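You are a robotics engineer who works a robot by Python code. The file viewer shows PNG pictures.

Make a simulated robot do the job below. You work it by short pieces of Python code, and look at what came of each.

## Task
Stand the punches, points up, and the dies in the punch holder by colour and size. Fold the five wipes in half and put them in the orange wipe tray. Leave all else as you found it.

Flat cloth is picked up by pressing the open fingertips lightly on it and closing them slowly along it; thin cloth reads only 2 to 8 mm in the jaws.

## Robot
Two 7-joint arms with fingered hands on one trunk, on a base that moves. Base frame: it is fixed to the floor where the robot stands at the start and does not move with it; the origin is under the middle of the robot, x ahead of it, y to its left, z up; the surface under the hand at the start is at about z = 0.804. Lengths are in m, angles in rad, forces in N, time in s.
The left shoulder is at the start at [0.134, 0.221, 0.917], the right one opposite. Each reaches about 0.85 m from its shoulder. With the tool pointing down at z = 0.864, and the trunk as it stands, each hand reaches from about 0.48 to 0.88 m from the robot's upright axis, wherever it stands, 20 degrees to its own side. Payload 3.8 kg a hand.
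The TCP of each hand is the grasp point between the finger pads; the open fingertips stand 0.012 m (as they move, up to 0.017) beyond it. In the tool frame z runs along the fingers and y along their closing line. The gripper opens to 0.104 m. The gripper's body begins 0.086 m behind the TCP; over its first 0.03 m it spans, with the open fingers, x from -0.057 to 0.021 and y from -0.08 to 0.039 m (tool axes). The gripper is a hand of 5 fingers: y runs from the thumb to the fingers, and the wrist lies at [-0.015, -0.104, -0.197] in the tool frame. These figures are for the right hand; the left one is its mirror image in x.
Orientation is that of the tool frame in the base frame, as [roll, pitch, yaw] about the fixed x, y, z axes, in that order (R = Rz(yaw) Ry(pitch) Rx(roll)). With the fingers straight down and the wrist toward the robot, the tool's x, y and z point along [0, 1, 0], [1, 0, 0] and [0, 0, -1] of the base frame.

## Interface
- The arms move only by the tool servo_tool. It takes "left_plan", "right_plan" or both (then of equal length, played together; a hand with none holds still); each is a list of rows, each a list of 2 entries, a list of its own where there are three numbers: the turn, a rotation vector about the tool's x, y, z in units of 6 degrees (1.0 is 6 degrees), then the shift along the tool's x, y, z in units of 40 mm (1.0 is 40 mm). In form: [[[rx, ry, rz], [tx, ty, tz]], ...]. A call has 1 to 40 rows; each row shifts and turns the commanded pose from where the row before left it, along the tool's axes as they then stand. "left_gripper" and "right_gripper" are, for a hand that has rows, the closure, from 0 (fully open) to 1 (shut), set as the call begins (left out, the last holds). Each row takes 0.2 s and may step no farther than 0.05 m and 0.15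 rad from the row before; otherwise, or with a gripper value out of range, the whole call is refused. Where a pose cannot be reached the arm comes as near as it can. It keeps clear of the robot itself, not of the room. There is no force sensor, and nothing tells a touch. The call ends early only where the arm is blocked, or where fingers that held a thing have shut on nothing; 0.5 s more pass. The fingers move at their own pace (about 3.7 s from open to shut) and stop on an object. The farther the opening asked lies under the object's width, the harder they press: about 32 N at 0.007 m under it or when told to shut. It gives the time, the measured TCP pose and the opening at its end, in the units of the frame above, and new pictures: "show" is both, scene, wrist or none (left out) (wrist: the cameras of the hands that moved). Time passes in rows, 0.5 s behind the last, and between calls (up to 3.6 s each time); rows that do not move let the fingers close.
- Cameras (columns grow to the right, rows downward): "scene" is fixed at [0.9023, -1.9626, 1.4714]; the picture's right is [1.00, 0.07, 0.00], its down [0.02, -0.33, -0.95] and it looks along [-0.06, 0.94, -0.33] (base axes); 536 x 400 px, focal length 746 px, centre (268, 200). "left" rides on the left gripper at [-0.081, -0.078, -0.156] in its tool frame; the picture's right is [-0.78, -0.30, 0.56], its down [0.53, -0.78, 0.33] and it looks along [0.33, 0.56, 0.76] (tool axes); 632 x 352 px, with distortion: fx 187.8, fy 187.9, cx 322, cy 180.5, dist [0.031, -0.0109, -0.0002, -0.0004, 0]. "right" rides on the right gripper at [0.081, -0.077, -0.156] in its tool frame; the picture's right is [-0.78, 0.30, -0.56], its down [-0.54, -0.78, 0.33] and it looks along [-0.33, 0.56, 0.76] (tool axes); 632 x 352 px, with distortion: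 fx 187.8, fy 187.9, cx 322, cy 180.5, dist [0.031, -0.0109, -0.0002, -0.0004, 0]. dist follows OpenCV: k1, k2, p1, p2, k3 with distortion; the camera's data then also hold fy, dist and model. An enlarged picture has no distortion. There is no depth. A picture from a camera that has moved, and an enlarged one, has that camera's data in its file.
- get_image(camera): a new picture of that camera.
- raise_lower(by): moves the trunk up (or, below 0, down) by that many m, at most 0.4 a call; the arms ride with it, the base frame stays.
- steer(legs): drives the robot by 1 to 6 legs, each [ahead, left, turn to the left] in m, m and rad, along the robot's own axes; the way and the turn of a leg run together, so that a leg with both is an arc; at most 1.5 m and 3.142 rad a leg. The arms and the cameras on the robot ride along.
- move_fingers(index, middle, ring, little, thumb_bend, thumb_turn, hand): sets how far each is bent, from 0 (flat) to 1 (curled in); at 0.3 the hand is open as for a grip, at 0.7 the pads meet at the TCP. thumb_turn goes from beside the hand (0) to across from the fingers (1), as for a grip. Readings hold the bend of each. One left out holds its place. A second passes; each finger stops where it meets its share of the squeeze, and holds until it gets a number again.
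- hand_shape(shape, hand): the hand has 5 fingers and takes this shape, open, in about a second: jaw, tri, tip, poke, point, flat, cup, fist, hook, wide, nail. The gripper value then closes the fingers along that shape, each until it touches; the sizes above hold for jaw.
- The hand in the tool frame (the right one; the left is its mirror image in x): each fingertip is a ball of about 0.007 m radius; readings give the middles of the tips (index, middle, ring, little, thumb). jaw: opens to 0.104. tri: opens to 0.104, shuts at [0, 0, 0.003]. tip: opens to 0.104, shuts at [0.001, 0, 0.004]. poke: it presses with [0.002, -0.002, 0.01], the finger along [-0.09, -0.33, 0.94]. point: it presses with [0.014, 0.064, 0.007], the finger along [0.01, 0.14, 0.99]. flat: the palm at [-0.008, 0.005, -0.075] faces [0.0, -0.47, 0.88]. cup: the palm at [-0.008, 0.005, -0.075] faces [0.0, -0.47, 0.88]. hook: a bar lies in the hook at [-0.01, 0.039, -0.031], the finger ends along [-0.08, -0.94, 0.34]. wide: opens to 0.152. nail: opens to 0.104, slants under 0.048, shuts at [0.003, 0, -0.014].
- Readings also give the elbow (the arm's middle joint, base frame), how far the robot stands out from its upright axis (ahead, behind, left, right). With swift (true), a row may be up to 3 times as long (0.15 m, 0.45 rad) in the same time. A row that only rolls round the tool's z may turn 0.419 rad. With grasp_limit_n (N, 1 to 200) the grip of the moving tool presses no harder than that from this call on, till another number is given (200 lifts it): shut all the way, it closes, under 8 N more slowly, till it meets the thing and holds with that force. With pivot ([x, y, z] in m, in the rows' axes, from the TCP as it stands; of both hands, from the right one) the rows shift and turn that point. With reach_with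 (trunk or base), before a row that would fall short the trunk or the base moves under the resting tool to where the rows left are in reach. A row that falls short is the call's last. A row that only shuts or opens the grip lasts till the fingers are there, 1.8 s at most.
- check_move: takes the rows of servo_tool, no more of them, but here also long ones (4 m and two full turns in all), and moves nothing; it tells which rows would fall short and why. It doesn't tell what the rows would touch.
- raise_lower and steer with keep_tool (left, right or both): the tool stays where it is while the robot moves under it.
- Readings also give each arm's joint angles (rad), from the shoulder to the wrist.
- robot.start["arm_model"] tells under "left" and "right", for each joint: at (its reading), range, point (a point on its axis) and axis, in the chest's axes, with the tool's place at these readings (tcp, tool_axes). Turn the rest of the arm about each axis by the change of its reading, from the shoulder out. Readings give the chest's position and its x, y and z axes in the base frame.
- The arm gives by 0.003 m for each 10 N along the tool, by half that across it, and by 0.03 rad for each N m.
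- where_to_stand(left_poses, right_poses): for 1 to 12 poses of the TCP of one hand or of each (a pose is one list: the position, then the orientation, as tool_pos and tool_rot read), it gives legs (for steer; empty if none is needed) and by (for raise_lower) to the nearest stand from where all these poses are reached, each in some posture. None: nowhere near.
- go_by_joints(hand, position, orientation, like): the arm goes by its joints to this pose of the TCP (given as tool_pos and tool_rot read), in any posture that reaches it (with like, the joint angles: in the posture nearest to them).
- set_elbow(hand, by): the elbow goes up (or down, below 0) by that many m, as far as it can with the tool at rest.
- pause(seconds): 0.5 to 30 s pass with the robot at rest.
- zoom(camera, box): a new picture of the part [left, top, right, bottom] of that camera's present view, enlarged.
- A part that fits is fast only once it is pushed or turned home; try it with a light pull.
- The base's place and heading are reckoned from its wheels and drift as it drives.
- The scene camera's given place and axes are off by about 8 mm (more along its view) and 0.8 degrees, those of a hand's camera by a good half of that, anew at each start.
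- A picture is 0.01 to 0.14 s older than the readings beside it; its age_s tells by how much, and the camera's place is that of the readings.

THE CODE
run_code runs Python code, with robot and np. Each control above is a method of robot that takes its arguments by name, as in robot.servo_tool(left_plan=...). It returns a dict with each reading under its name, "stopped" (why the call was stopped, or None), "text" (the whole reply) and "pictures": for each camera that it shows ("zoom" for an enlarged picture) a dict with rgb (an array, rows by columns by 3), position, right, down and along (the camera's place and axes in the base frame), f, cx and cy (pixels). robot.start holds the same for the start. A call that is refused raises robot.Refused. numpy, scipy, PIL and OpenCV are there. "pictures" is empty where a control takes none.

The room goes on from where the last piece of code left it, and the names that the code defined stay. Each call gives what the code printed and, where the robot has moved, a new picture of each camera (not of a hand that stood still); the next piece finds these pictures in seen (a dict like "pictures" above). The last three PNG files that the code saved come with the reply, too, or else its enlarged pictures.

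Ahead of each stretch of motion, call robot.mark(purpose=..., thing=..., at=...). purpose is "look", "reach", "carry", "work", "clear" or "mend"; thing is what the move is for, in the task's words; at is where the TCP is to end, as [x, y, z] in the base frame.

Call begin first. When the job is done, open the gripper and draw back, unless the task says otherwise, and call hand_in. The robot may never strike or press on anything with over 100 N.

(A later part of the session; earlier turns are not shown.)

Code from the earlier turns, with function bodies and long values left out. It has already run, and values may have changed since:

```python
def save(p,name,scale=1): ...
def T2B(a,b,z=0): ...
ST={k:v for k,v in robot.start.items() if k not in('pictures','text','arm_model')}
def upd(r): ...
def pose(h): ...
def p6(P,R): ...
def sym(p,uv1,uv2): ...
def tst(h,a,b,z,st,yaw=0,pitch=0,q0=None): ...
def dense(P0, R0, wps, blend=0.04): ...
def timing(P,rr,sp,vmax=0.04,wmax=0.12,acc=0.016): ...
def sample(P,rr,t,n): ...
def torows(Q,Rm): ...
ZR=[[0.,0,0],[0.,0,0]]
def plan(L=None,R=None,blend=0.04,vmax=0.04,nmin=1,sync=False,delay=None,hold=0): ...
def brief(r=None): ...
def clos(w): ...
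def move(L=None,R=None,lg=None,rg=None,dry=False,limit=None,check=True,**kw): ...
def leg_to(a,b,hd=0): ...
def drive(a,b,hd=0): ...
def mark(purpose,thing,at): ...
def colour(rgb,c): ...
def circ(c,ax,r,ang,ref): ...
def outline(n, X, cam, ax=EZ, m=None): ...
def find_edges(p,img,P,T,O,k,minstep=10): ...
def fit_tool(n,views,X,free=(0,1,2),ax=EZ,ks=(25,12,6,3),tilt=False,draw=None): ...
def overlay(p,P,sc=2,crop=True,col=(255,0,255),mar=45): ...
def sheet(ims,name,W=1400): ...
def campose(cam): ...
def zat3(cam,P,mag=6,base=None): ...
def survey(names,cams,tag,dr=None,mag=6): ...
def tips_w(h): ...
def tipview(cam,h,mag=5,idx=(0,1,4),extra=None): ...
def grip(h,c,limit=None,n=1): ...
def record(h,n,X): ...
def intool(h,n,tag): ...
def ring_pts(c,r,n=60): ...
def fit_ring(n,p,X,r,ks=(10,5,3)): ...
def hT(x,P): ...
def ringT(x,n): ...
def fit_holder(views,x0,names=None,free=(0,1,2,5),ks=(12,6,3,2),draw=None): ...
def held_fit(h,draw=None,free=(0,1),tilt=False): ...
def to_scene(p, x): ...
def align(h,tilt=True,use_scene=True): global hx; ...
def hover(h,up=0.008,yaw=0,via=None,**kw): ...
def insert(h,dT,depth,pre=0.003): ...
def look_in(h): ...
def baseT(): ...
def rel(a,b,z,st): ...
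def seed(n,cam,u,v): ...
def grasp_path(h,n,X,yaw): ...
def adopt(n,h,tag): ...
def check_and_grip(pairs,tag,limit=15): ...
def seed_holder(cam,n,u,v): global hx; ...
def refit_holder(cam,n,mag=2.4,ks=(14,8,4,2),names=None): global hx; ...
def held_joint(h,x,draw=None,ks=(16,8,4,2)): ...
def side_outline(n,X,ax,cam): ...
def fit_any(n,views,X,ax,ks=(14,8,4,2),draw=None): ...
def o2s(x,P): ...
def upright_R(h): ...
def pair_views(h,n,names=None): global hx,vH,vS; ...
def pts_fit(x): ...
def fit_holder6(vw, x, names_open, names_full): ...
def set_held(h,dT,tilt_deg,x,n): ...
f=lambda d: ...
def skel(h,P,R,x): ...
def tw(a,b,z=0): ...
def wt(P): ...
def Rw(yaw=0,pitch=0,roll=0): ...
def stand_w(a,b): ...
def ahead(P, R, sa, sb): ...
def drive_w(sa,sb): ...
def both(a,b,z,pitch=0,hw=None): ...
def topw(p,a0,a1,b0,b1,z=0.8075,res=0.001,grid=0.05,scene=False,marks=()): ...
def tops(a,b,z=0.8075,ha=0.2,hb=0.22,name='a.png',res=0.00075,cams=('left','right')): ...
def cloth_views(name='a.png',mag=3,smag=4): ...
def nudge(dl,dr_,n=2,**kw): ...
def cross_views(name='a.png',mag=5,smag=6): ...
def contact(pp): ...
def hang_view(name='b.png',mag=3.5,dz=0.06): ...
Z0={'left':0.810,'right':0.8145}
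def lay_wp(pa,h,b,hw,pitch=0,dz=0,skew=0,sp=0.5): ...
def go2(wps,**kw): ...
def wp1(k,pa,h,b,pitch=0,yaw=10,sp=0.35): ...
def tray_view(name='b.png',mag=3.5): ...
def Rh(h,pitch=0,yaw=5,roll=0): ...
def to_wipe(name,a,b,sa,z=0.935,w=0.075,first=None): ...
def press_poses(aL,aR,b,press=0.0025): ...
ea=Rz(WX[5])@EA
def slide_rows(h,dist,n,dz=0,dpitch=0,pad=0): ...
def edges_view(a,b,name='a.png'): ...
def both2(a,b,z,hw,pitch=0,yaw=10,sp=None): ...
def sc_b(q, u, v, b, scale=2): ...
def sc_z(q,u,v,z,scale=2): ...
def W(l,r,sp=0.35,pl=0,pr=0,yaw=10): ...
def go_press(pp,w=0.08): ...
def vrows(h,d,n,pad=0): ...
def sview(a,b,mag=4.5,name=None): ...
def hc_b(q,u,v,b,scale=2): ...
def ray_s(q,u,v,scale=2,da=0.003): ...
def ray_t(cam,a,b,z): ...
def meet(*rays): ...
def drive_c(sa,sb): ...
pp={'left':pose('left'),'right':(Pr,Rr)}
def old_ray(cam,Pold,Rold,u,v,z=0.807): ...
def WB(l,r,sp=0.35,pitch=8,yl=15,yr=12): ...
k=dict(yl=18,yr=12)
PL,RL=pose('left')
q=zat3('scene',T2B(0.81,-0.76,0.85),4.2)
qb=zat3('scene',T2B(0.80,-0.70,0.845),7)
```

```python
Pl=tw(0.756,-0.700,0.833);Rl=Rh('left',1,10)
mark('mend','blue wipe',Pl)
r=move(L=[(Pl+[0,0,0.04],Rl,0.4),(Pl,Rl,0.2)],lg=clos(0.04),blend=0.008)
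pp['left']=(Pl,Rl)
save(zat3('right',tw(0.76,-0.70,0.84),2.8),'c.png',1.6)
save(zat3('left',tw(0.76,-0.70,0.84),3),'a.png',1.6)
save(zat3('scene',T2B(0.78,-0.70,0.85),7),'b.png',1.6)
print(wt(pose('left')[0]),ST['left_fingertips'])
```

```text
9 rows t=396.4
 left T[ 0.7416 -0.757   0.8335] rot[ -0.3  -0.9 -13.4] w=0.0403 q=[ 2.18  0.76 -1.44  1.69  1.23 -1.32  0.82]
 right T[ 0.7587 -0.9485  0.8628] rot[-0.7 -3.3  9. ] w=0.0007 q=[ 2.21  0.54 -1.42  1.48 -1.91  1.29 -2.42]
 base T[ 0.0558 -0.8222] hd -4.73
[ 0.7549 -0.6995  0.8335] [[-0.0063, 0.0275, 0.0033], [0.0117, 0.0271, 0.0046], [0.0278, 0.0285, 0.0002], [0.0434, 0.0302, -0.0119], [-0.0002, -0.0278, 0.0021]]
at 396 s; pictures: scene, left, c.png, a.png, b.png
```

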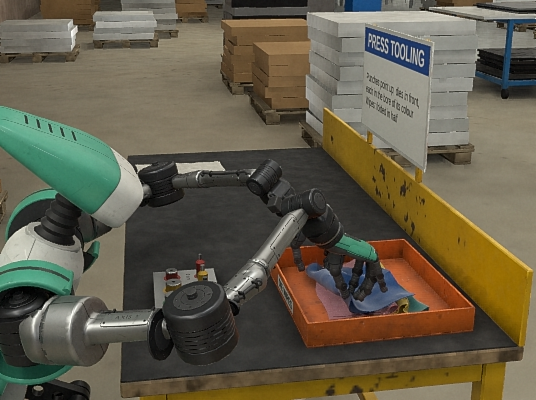

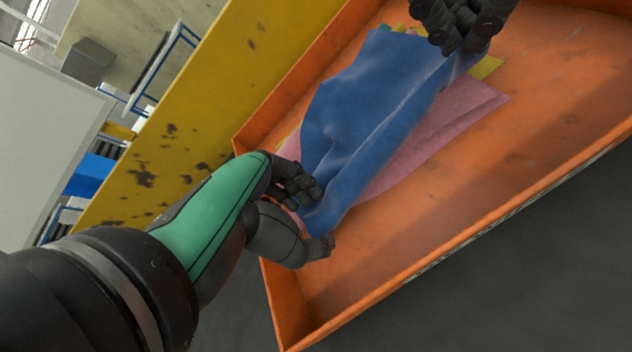

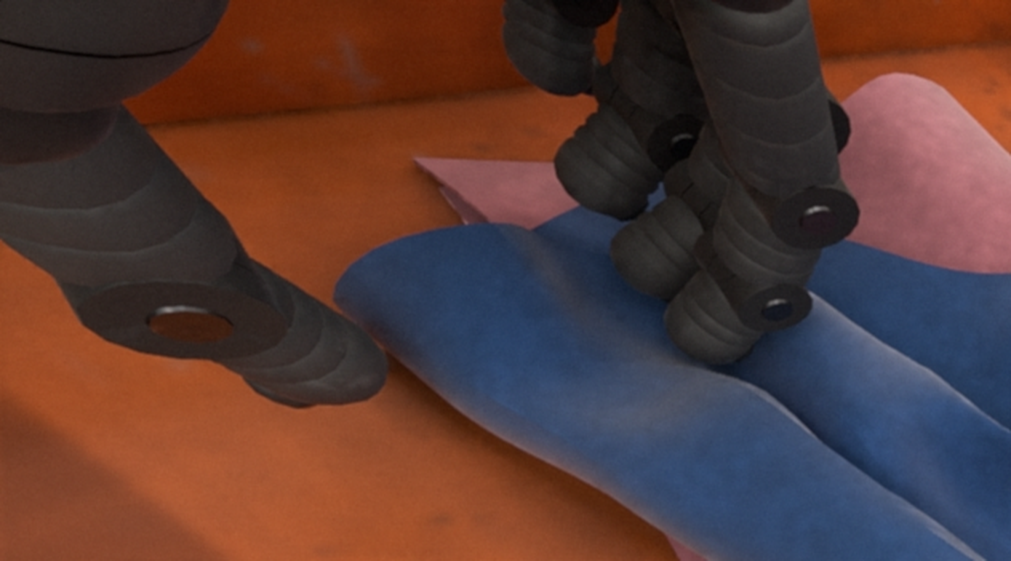

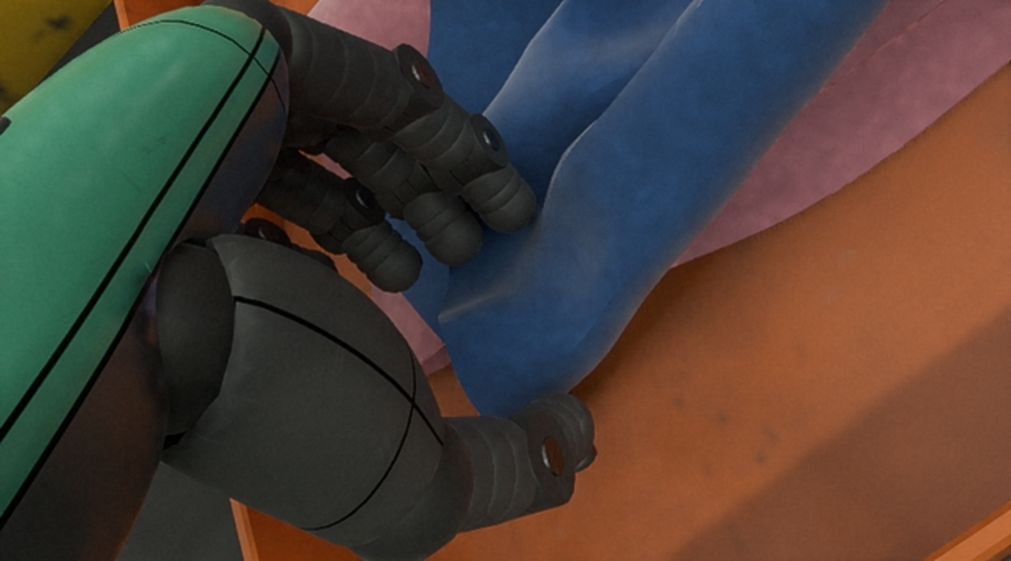

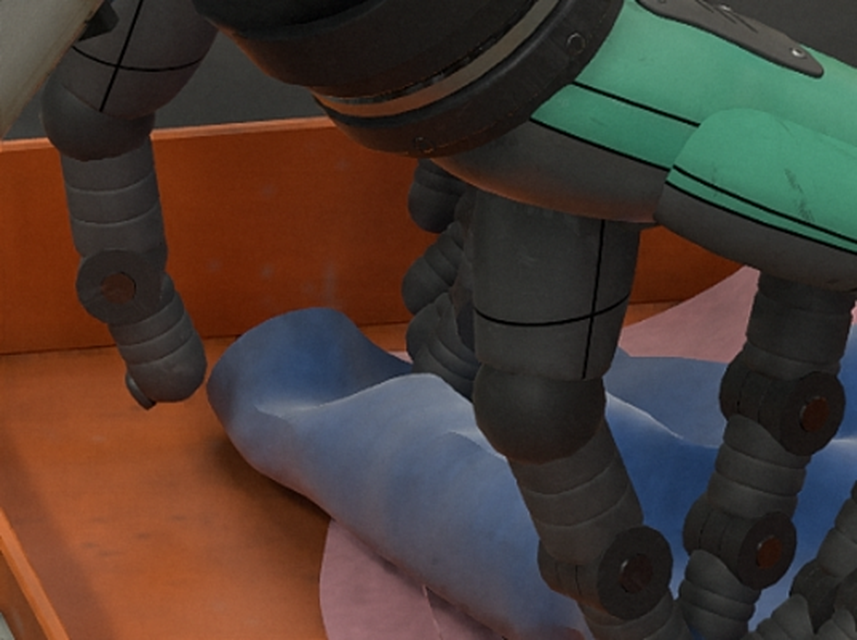

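```python
r=upd(robot.servo_tool(left_plan=[[[0,0,0],[0,0,0.003/0.04]]]*2+[ZR]*6,left_gripper=1.0,grasp_limit_n=7));brief(r)
if r.get('stopped'): print(r['text'][:100])
print(wt(pose('left')[0]),ST['left_fingertips'],ST['left_bend'])
save(zat3('right',tw(0.76,-0.70,0.84),2.8),'c.png',1.6)
save(zat3('left',tw(0.76,-0.70,0.84),3),'a.png',1.6)
save(zat3('scene',T2B(0.78,-0.70,0.85),7),'b.png',1.6)
```

```text
t=398.4
 left T[ 0.7425 -0.7571  0.8279] rot[ -0.3  -0.8 -13.4] w=0.0000 q=[ 2.17  0.76 -1.45  1.7   1.23 -1.31  0.82]
 right T[ 0.7587 -0.9486  0.8627] rot[-0.7 -3.3  9. ] w=0.0007 q=[ 2.21  0.54 -1.42  1.48 -1.91  1.29 -2.42]
 base T[ 0.0558 -0.8222] hd -4.73
[ 0.7558 -0.6996  0.8279] [[-0.0061, 0.0034, 0.0037], [0.0109, 0.0023, 0.0063], [0.0277, 0.0006, -0.0001], [0.0435, 0.0014, -0.0122], [-0.0007, -0.0123, 0.0039]] [0.7, 0.7, 0.72, 0.72, 0.7, 1.0]
at 399 s; pictures: scene, left, c.png, a.png, b.png
```

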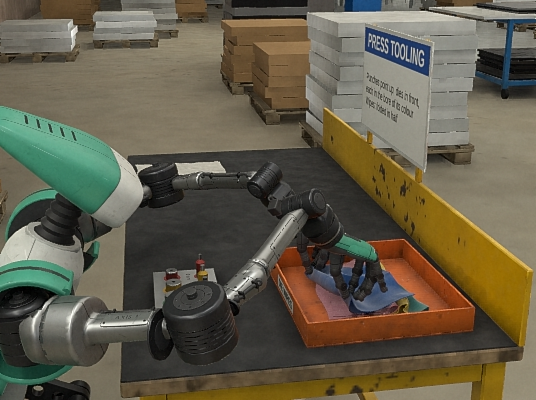

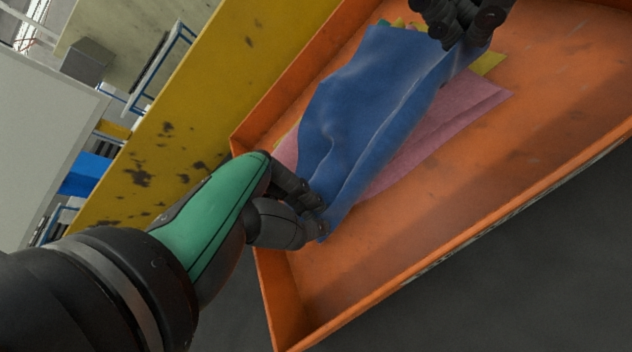

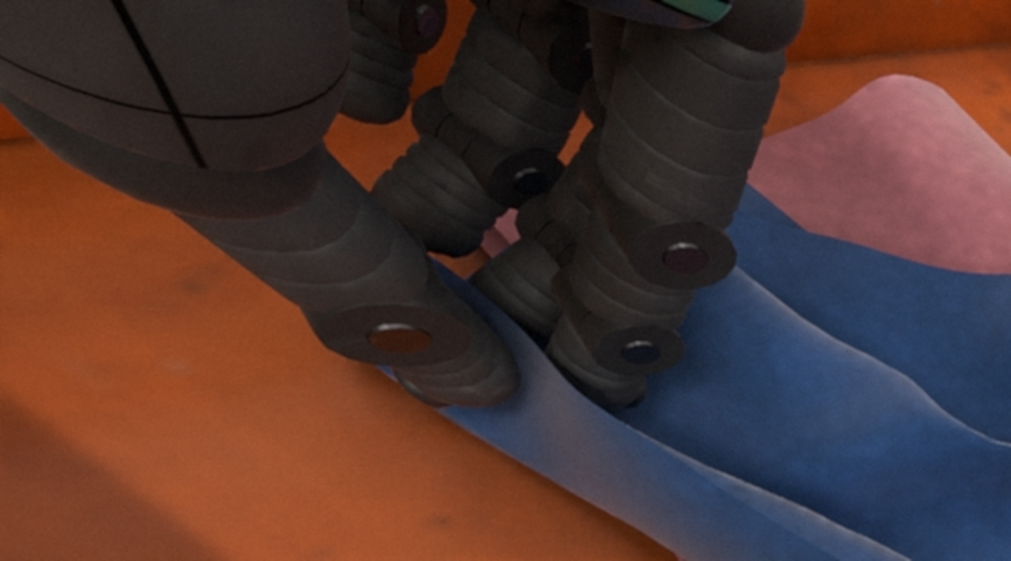

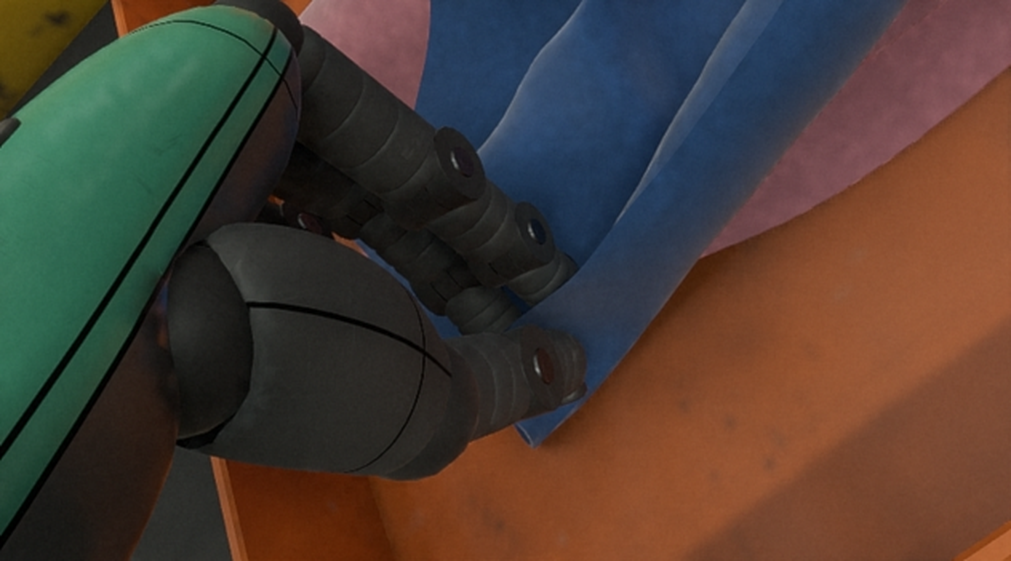

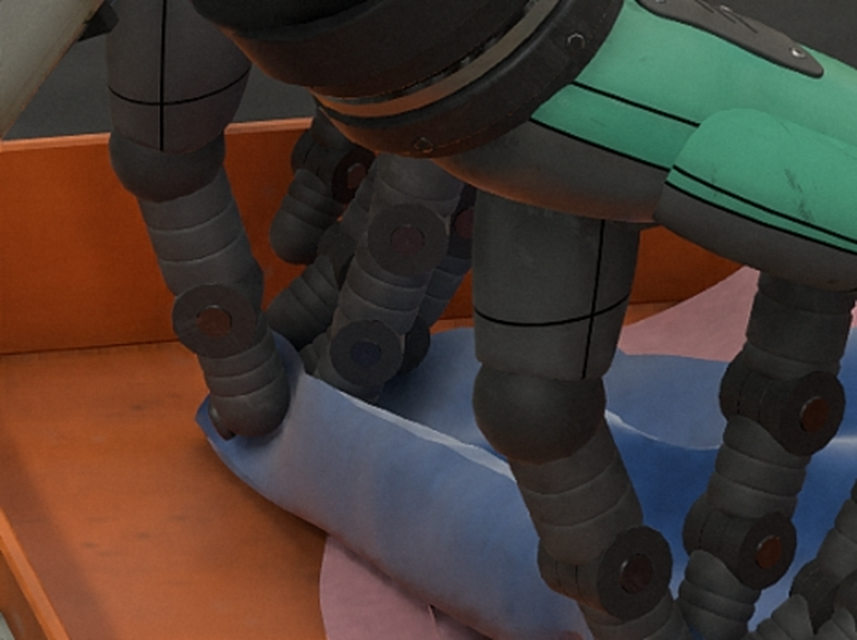

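```python
bL,bR=-0.694,-0.888
def WB(l,r,sp=0.35,pitch=0,yl=9,yr=10):
    return {'left':(tw(l[0]+0.004,l[2] if len(l)>2 else bL,Z0['left']+l[1]),Rh('left',pitch,yl),sp),'right':(tw(r[0]+0.010,r[2] if len(r)>2 else bR,Z0['right']+r[1]),Rh('right',pitch,yr),sp)}
mark('mend','blue wipe',tw(0.76,bR,1.0))
r=go2([WB((0.765,0.07,-0.698),(0.775,0.085),0.25,2,10,11),WB((0.775,0.16),(0.775,0.16),0.45),WB((0.745,0.195),(0.745,0.195),0.45)],lg=1.0,rg=1.0,limit=20,delay={'left':2,'right':2},blend=0.025)
print(ST['left_fingertips'],ST['right_fingertips'])
q=hang_view(dz=0.08,mag=3.5)
tops(0.80,-0.786,z=0.83,ha=0.15,hb=0.2,res=0.00065)
```

```text
16 rows t=402.4
 left T[ 0.7359 -0.752   1.0038] rot[  0.3   0.2 -12. ] w=0.0000 q=[ 2.46  0.58 -1.34  1.35  1.43 -1.6   0.64]
 right T[ 0.7317 -0.9456  1.0094] rot[0.1 0.2 7.1] w=0.0007 q=[ 2.45  0.39 -1.31  1.18 -1.73  1.57 -2.54]
 base T[ 0.0558 -0.8222] hd -4.73
[[-0.0049, 0.0015, 0.004], [0.0103, 0.004, 0.0056], [0.0277, 0.0006, -0.0001], [0.0435, 0.0014, -0.0122], [0.0015, -0.0105, 0.004]] [[0.0066, -0.0026, 0.002], [-0.011, -0.002, 0.0024], [-0.0265, -0.0012, 0.0011], [-0.0435, 0.0408, -0.0117], [0.0011, -0.0175, 0.0025]]
at 404 s; pictures: scene, right, left, b.png, a.png
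```

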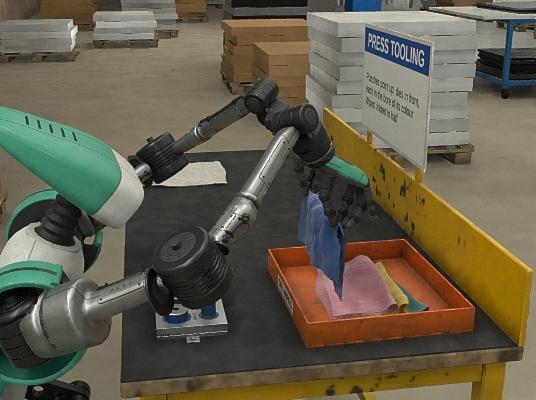

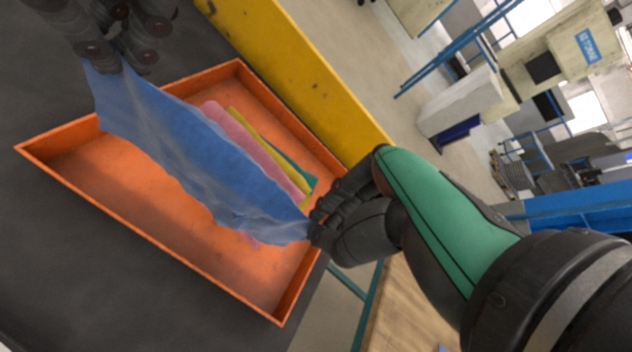

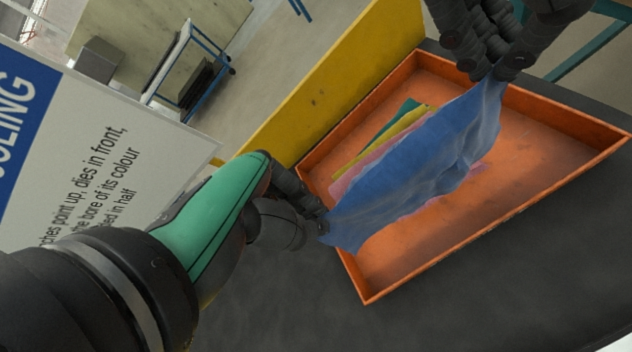

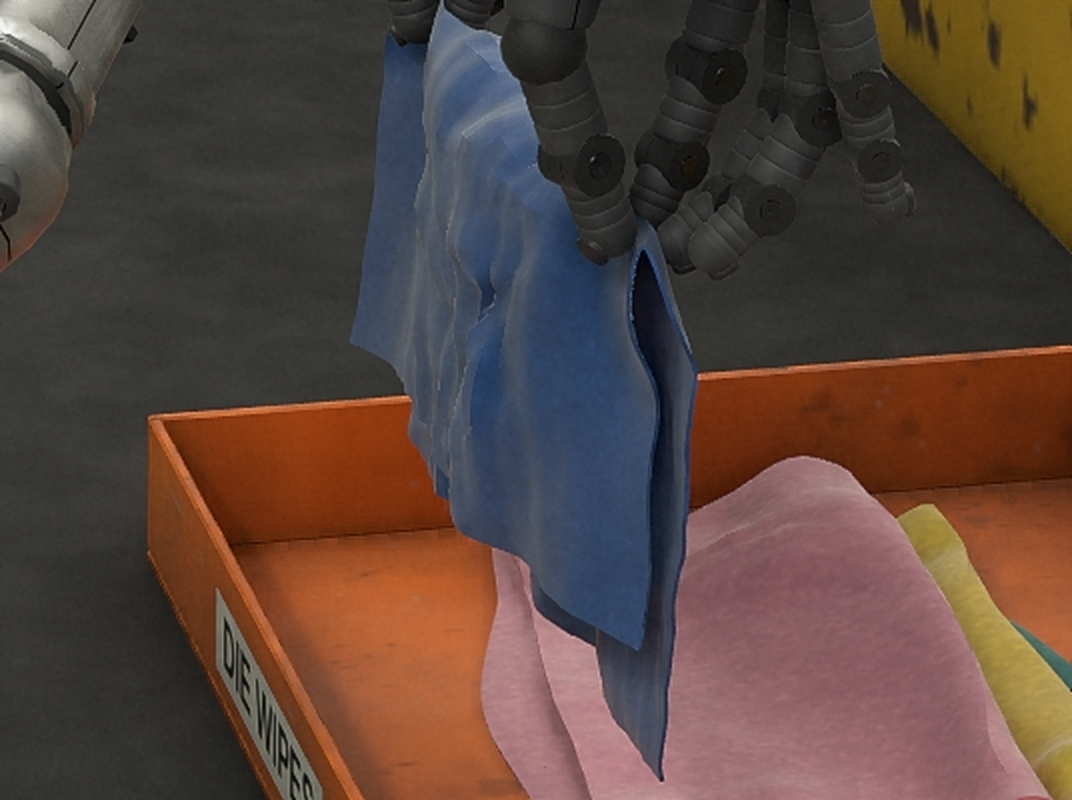

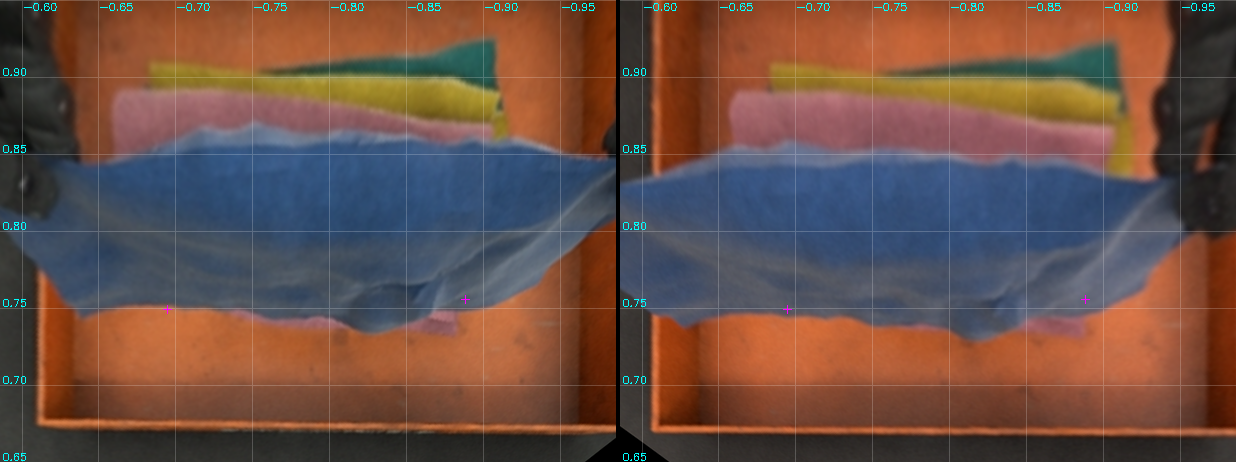

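```python
for n,u,v,b in[('R thumb tip',612,235,-0.888),('R far corner',662,778,-0.895),('R near corner',640,650,-0.895),('far mid',540,610,-0.79),('near mid',458,532,-0.80),('far left?',445,497,-0.71),('near left2',412,435,-0.73),('L near corner',351,343,-0.675),('L thumb',412,22,-0.694)]:
    print(n,sc_b(q,u,v,b))
save(zat3('scene',T2B(0.735,-0.72,0.90),7),'b.png',2)
```

```text
R thumb tip [ 0.747 -0.888  1.011]
R far corner [ 0.763 -0.895  0.858]
R near corner [ 0.756 -0.895  0.896]
far mid [ 0.755 -0.79   0.862]
near mid [ 0.728 -0.8    0.892]
far left? [ 0.745 -0.71   0.864]
near left2 [ 0.73  -0.73   0.893]
L near corner [ 0.723 -0.675  0.901]
L thumb [ 0.737 -0.694  1.009]
at 404 s; pictures: b.png
```

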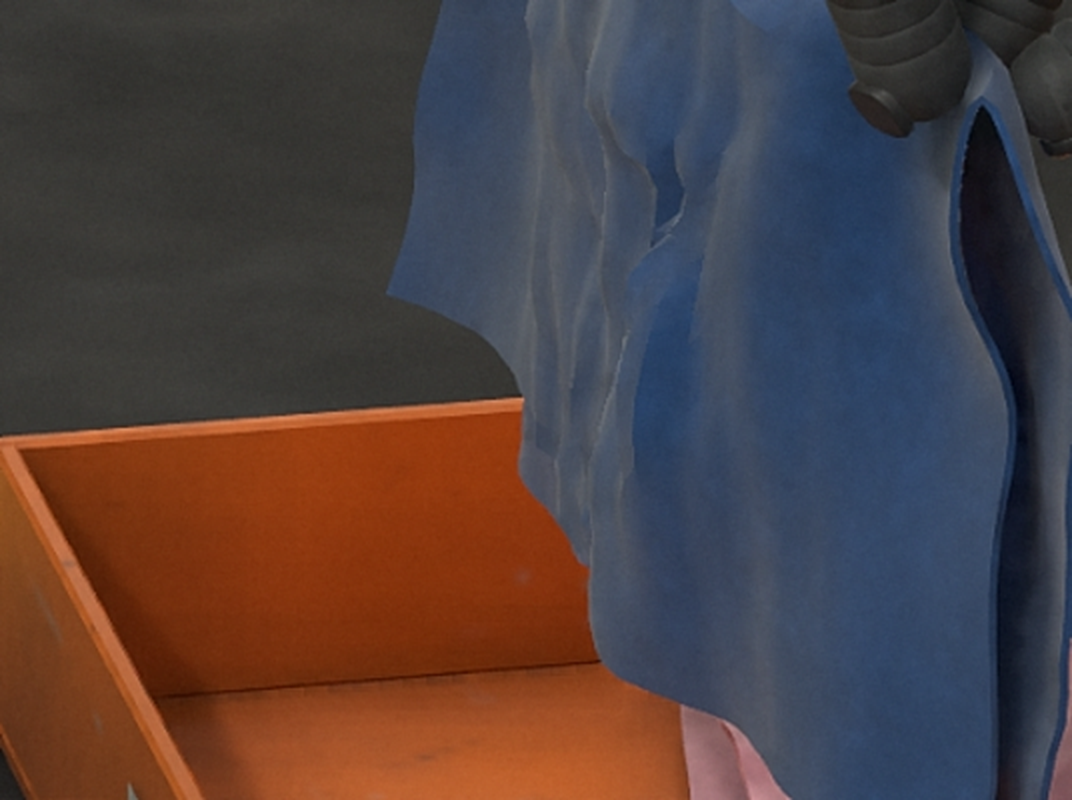

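```python
mark('carry','blue wipe',tw(0.82,bR,0.85))
r=go2([WB((0.704,0.172),(0.700,0.172),0.4),WB((0.706,0.147),(0.702,0.150),0.25),WB((0.752,0.135),(0.748,0.138),0.3)],blend=0.008)
q=zat3('scene',T2B(0.75,-0.78,0.87),4.2);save(q,'b.png',2)
tops(0.78,-0.786,z=0.81,ha=0.13,hb=0.19,res=0.0006)
```

```text
11 rows t=406.9
 left T[ 0.743  -0.7521  0.9453] rot[ -0.2  -0.1 -11.9] w=0.0000 q=[ 2.36  0.65 -1.37  1.48  1.38 -1.5   0.71]
 right T[ 0.7345 -0.945   0.9522] rot[-0.2 -0.1  6.6] w=0.0007 q=[ 2.37  0.47 -1.36  1.35 -1.77  1.49 -2.45]
 base T[ 0.0558 -0.8222] hd -4.73
at 407 s; pictures: scene, right, left, b.png, a.png
```

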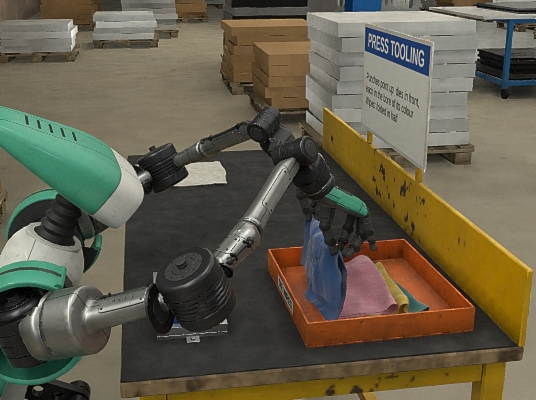

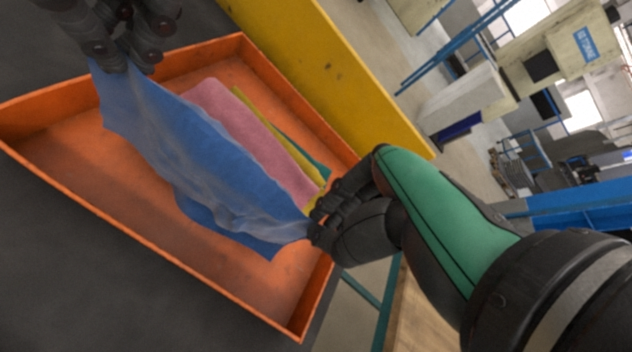

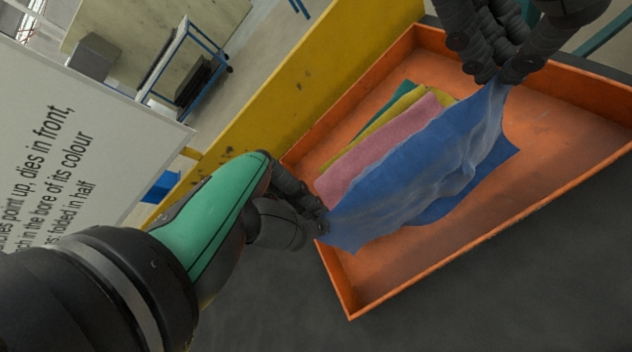

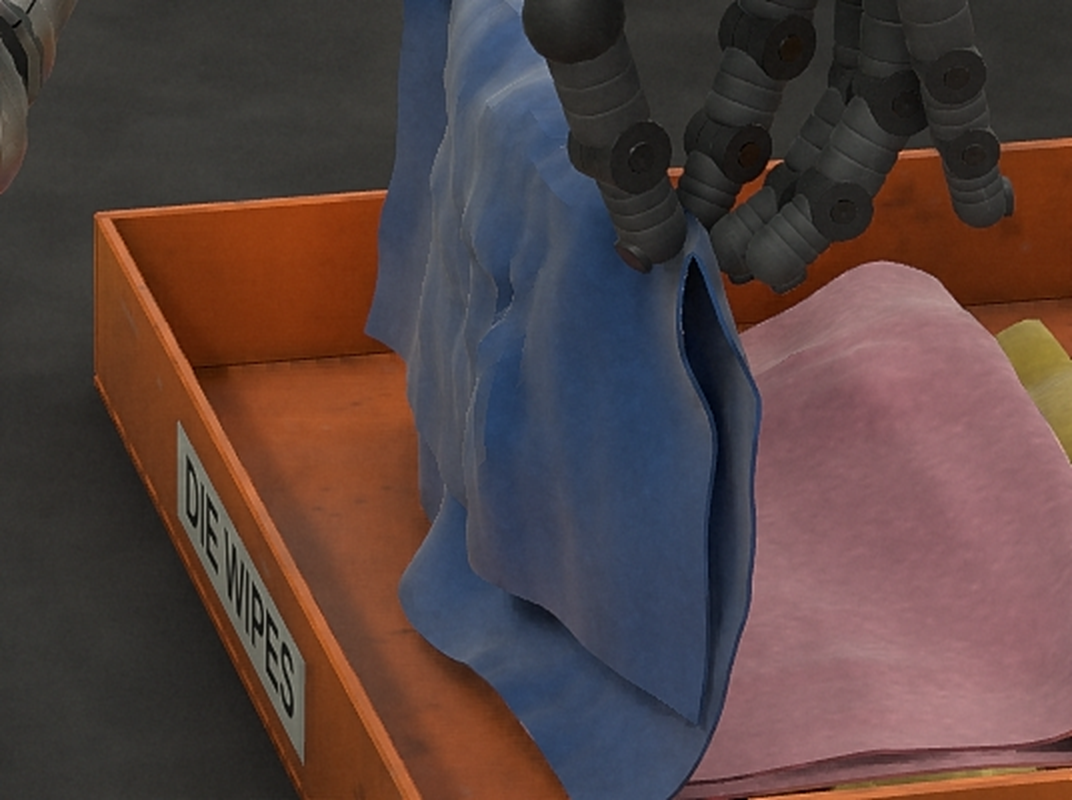

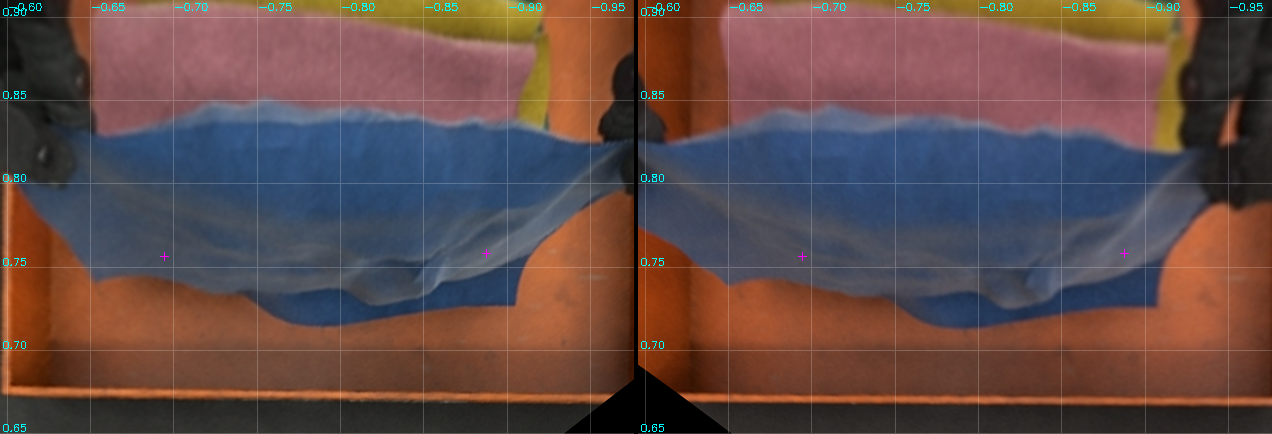

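```python
save(zat3('scene',T2B(0.74,-0.72,0.83),8),'b.png',2)
save(zat3('right',tw(0.74,-0.72,0.82),4),'a.png',1.6)
save(zat3('left',tw(0.74,-0.72,0.82),4),'c.png',1.6)
```

```text
at 407 s; pictures: b.png, a.png, c.png
```

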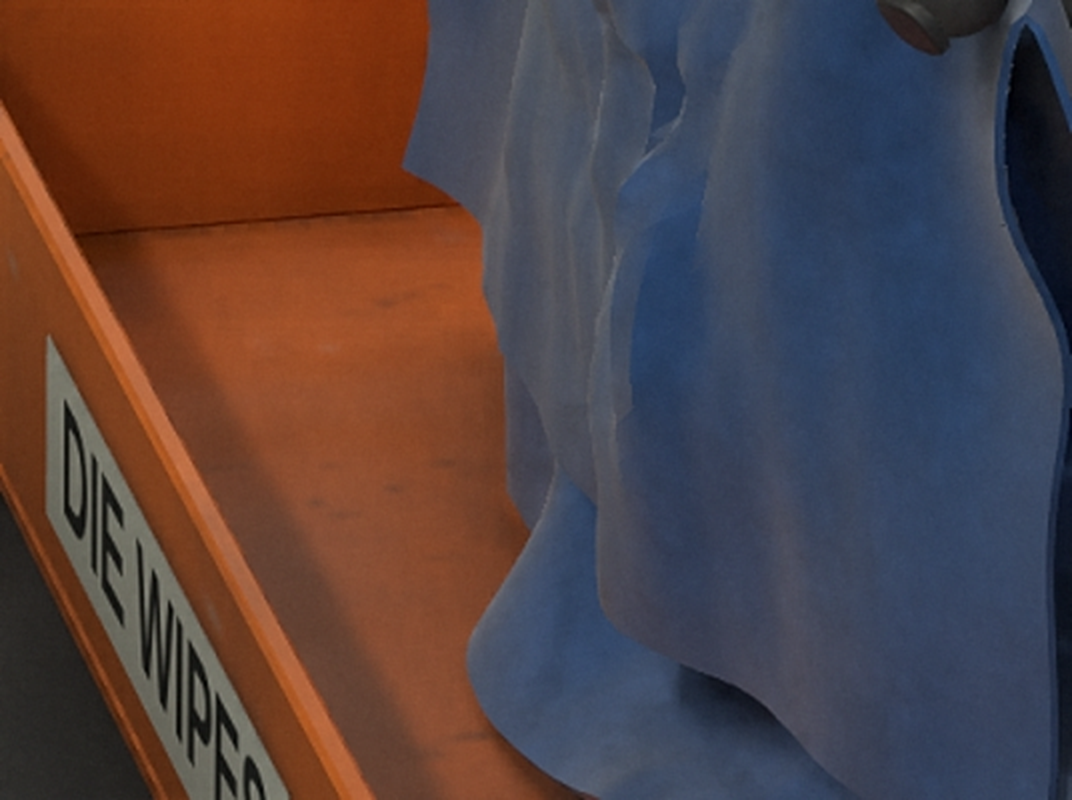

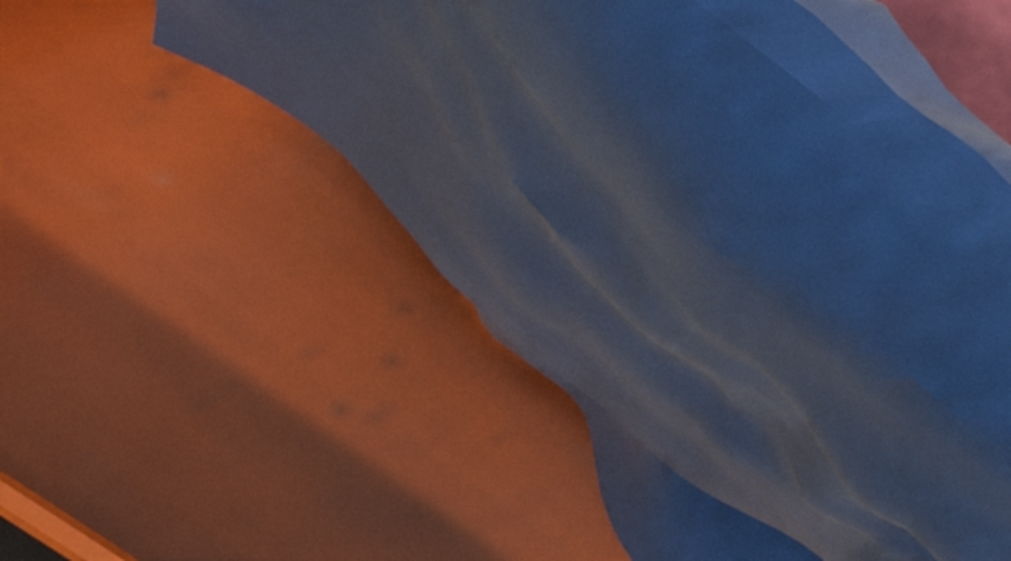

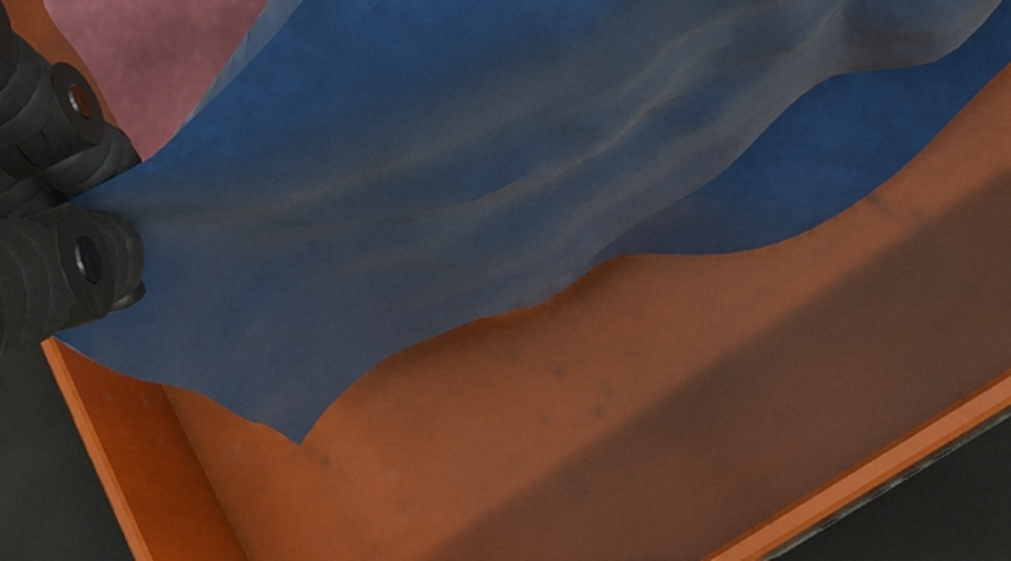

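```python
bL=-0.690
r=go2([WB((0.78,0.124),(0.762,0.133),0.25),WB((0.815,0.114),(0.775,0.128),0.25)],blend=0.008)
q=zat3('scene',T2B(0.77,-0.78,0.86),4.2);save(q,'b.png',2)
tops(0.78,-0.786,z=0.81,ha=0.13,hb=0.19,res=0.0006)
```

```text
8 rows t=409.4
 left T[ 0.8057 -0.7518  0.9242] rot[  0.3  -0.1 -11.9] w=0.0000 q=[ 2.3   0.52 -1.38  1.2   1.33 -1.41  0.56]
 right T[ 0.7624 -0.9463  0.9426] rot[ 0.3 -0.4  7.1] w=0.0007 q=[ 2.34  0.42 -1.37  1.23 -1.78  1.44 -2.52]
 base T[ 0.0558 -0.8222] hd -4.73
at 409 s; pictures: scene, right, left, b.png, a.png
```

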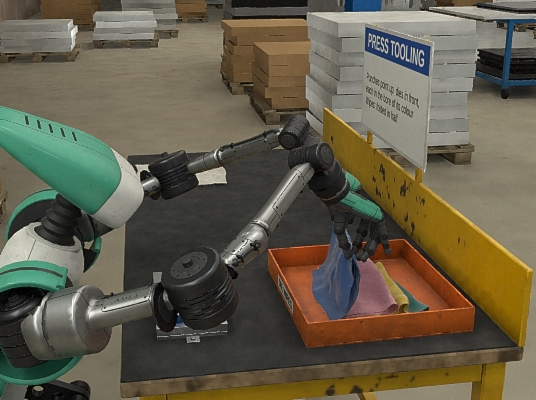

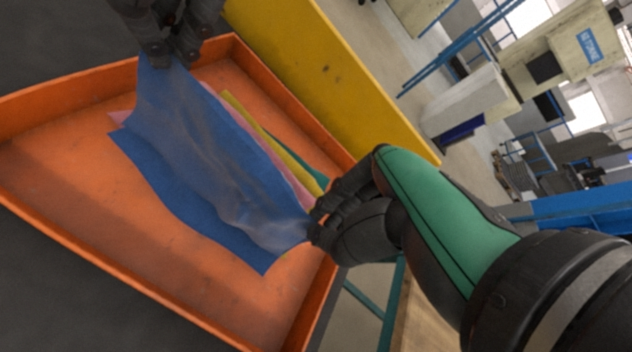

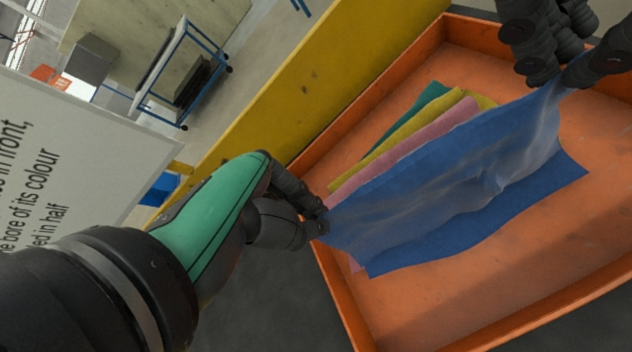

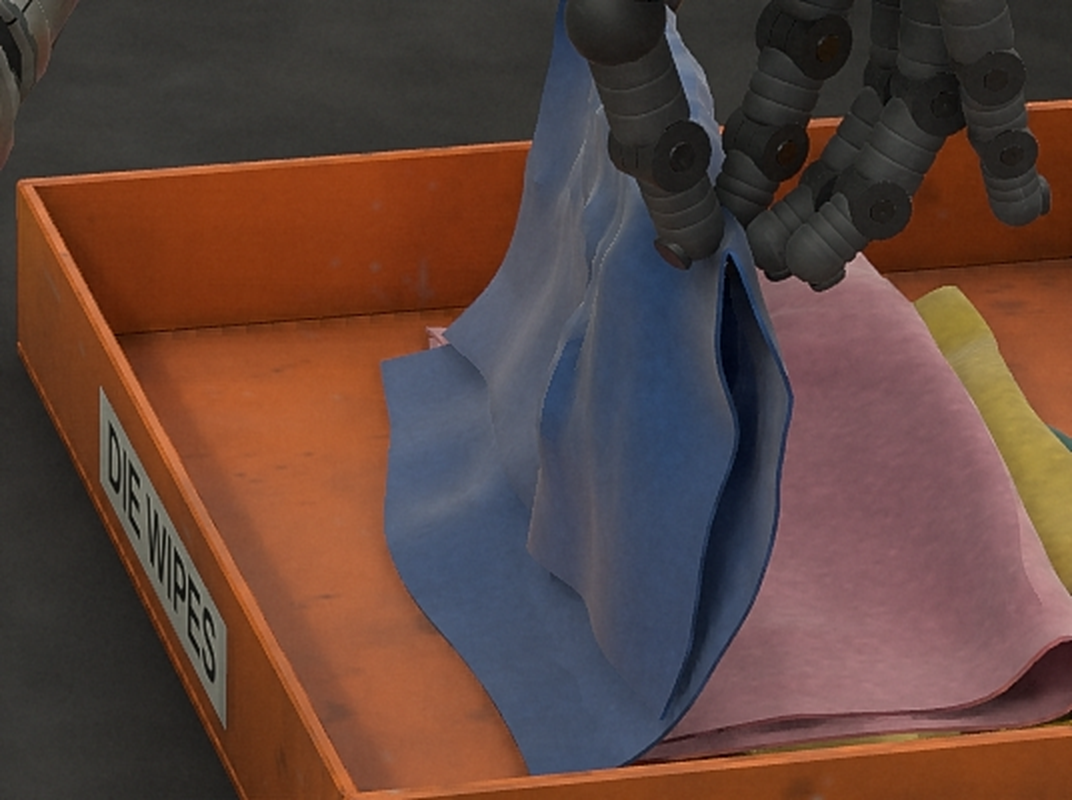

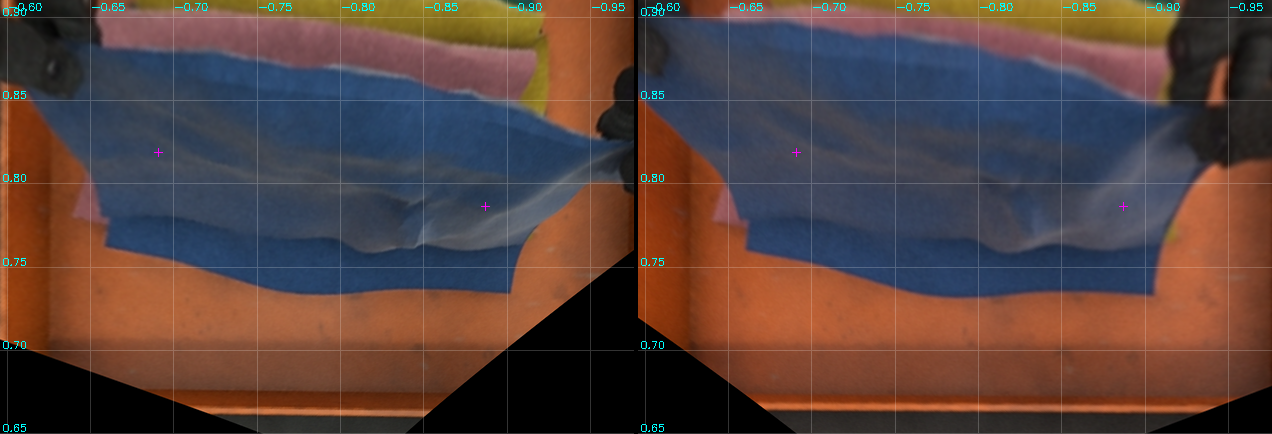

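```python
r=go2([WB((0.790,0.123),(0.752,0.128),0.3),WB((0.762,0.122),(0.724,0.126),0.3),WB((0.768,0.108),(0.730,0.111),0.22),WB((0.798,0.100),(0.772,0.104),0.3),WB((0.818,0.085),(0.795,0.088),0.3)],blend=0.006)
q=zat3('scene',T2B(0.78,-0.78,0.85),4.2);save(q,'b.png',2)
tops(0.79,-0.786,z=0.81,ha=0.13,hb=0.19,res=0.0006)
```

```text
13 rows t=412.5
 left T[ 0.8096 -0.7509  0.8946] rot[ -0.2   0.1 -12. ] w=0.0000 q=[ 2.26  0.55 -1.4   1.24  1.31 -1.36  0.58]
 right T[ 0.7803 -0.9483  0.9022] rot[0.1 0.2 6.6] w=0.0007 q=[ 2.28  0.4  -1.4   1.21 -1.82  1.38 -2.52]
 base T[ 0.0558 -0.8222] hd -4.73
at 413 s; pictures: scene, right, left, b.png, a.png
```

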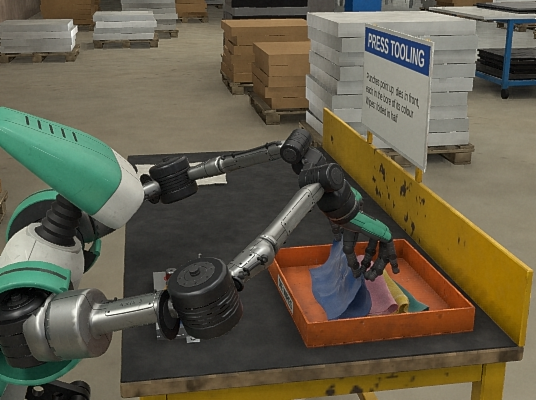

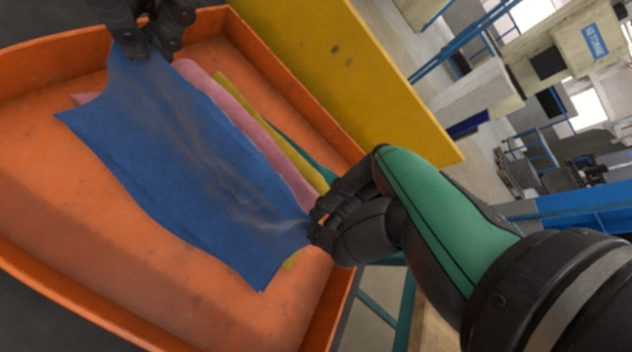

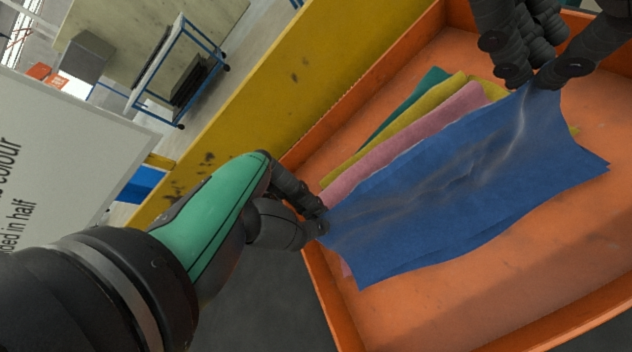

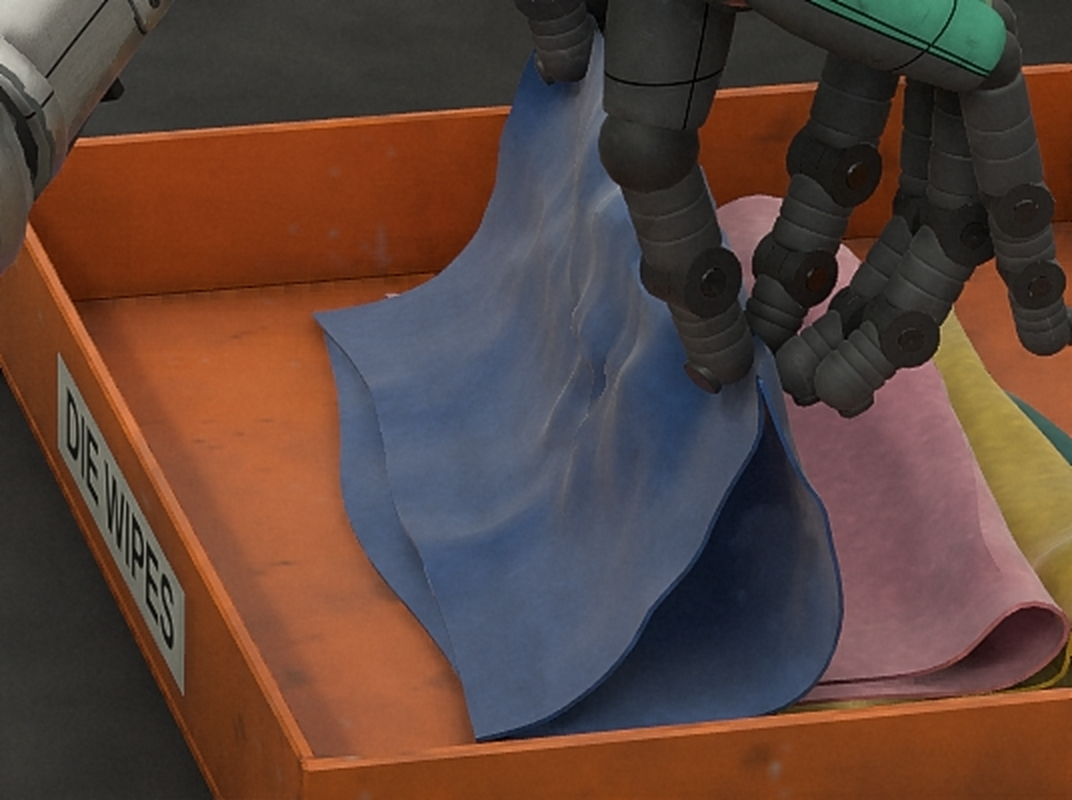

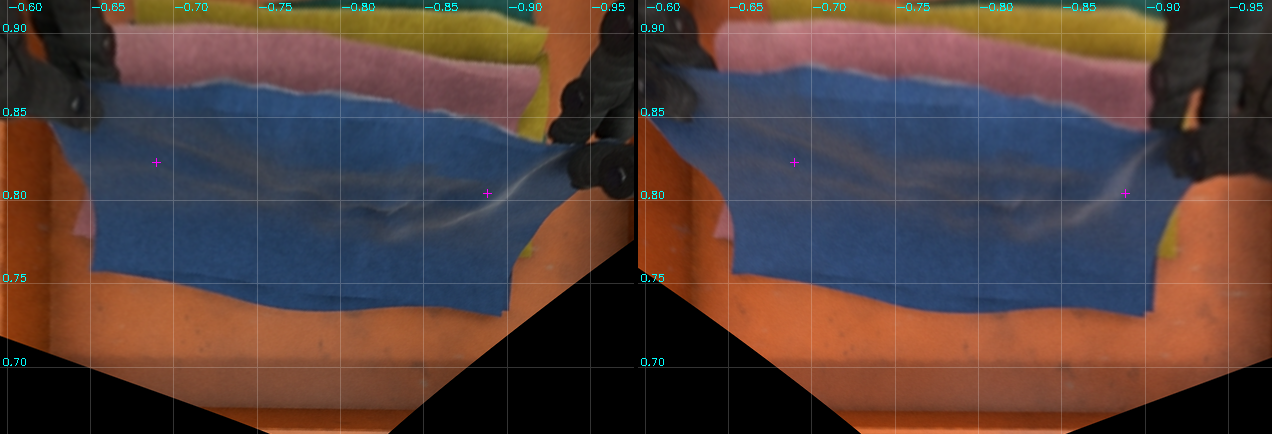

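```python
r=go2([WB((0.836,0.068),(0.817,0.064),0.28),WB((0.848,0.050),(0.831,0.040),0.22)],blend=0.006)
mark('clear','blue wipe',tw(0.85,bR,0.93))
r=go2([WB((0.866,0.054),(0.851,0.044),0.1)],lg=clos(0.045),rg=clos(0.045),limit=200,delay={'left':3,'right':3})
q=tray_view()
tops(0.82,-0.786,z=0.82,ha=0.13,hb=0.19,res=0.0006)
```

```text
7 rows t=414.3
 left T[ 0.8391 -0.752   0.8603] rot[ -0.1   0.  -12. ] w=0.0000 q=[ 2.21  0.49 -1.44  1.12  1.3  -1.27  0.53]
 right T[ 0.8173 -0.9498  0.8554] rot[0.1 0.2 7. ] w=0.0007 q=[ 2.2   0.34 -1.43  1.06 -1.85  1.26 -2.6 ]
 base T[ 0.0558 -0.8222] hd -4.73
9 rows t=417.5
 left T[ 0.8574 -0.7539  0.8645] rot[ -0.1  -0.1 -12. ] w=0.0450 q=[ 2.21  0.42 -1.42  0.98  1.31 -1.26  0.46]
 right T[ 0.837  -0.951   0.8589] rot[-0.1 -0.2  7. ] w=0.0464 q=[ 2.2   0.26 -1.42  0.9  -1.84  1.24 -2.68]
 base T[ 0.0558 -0.8222] hd -4.73
at 418 s; pictures: scene, right, left, b.png, a.png
```

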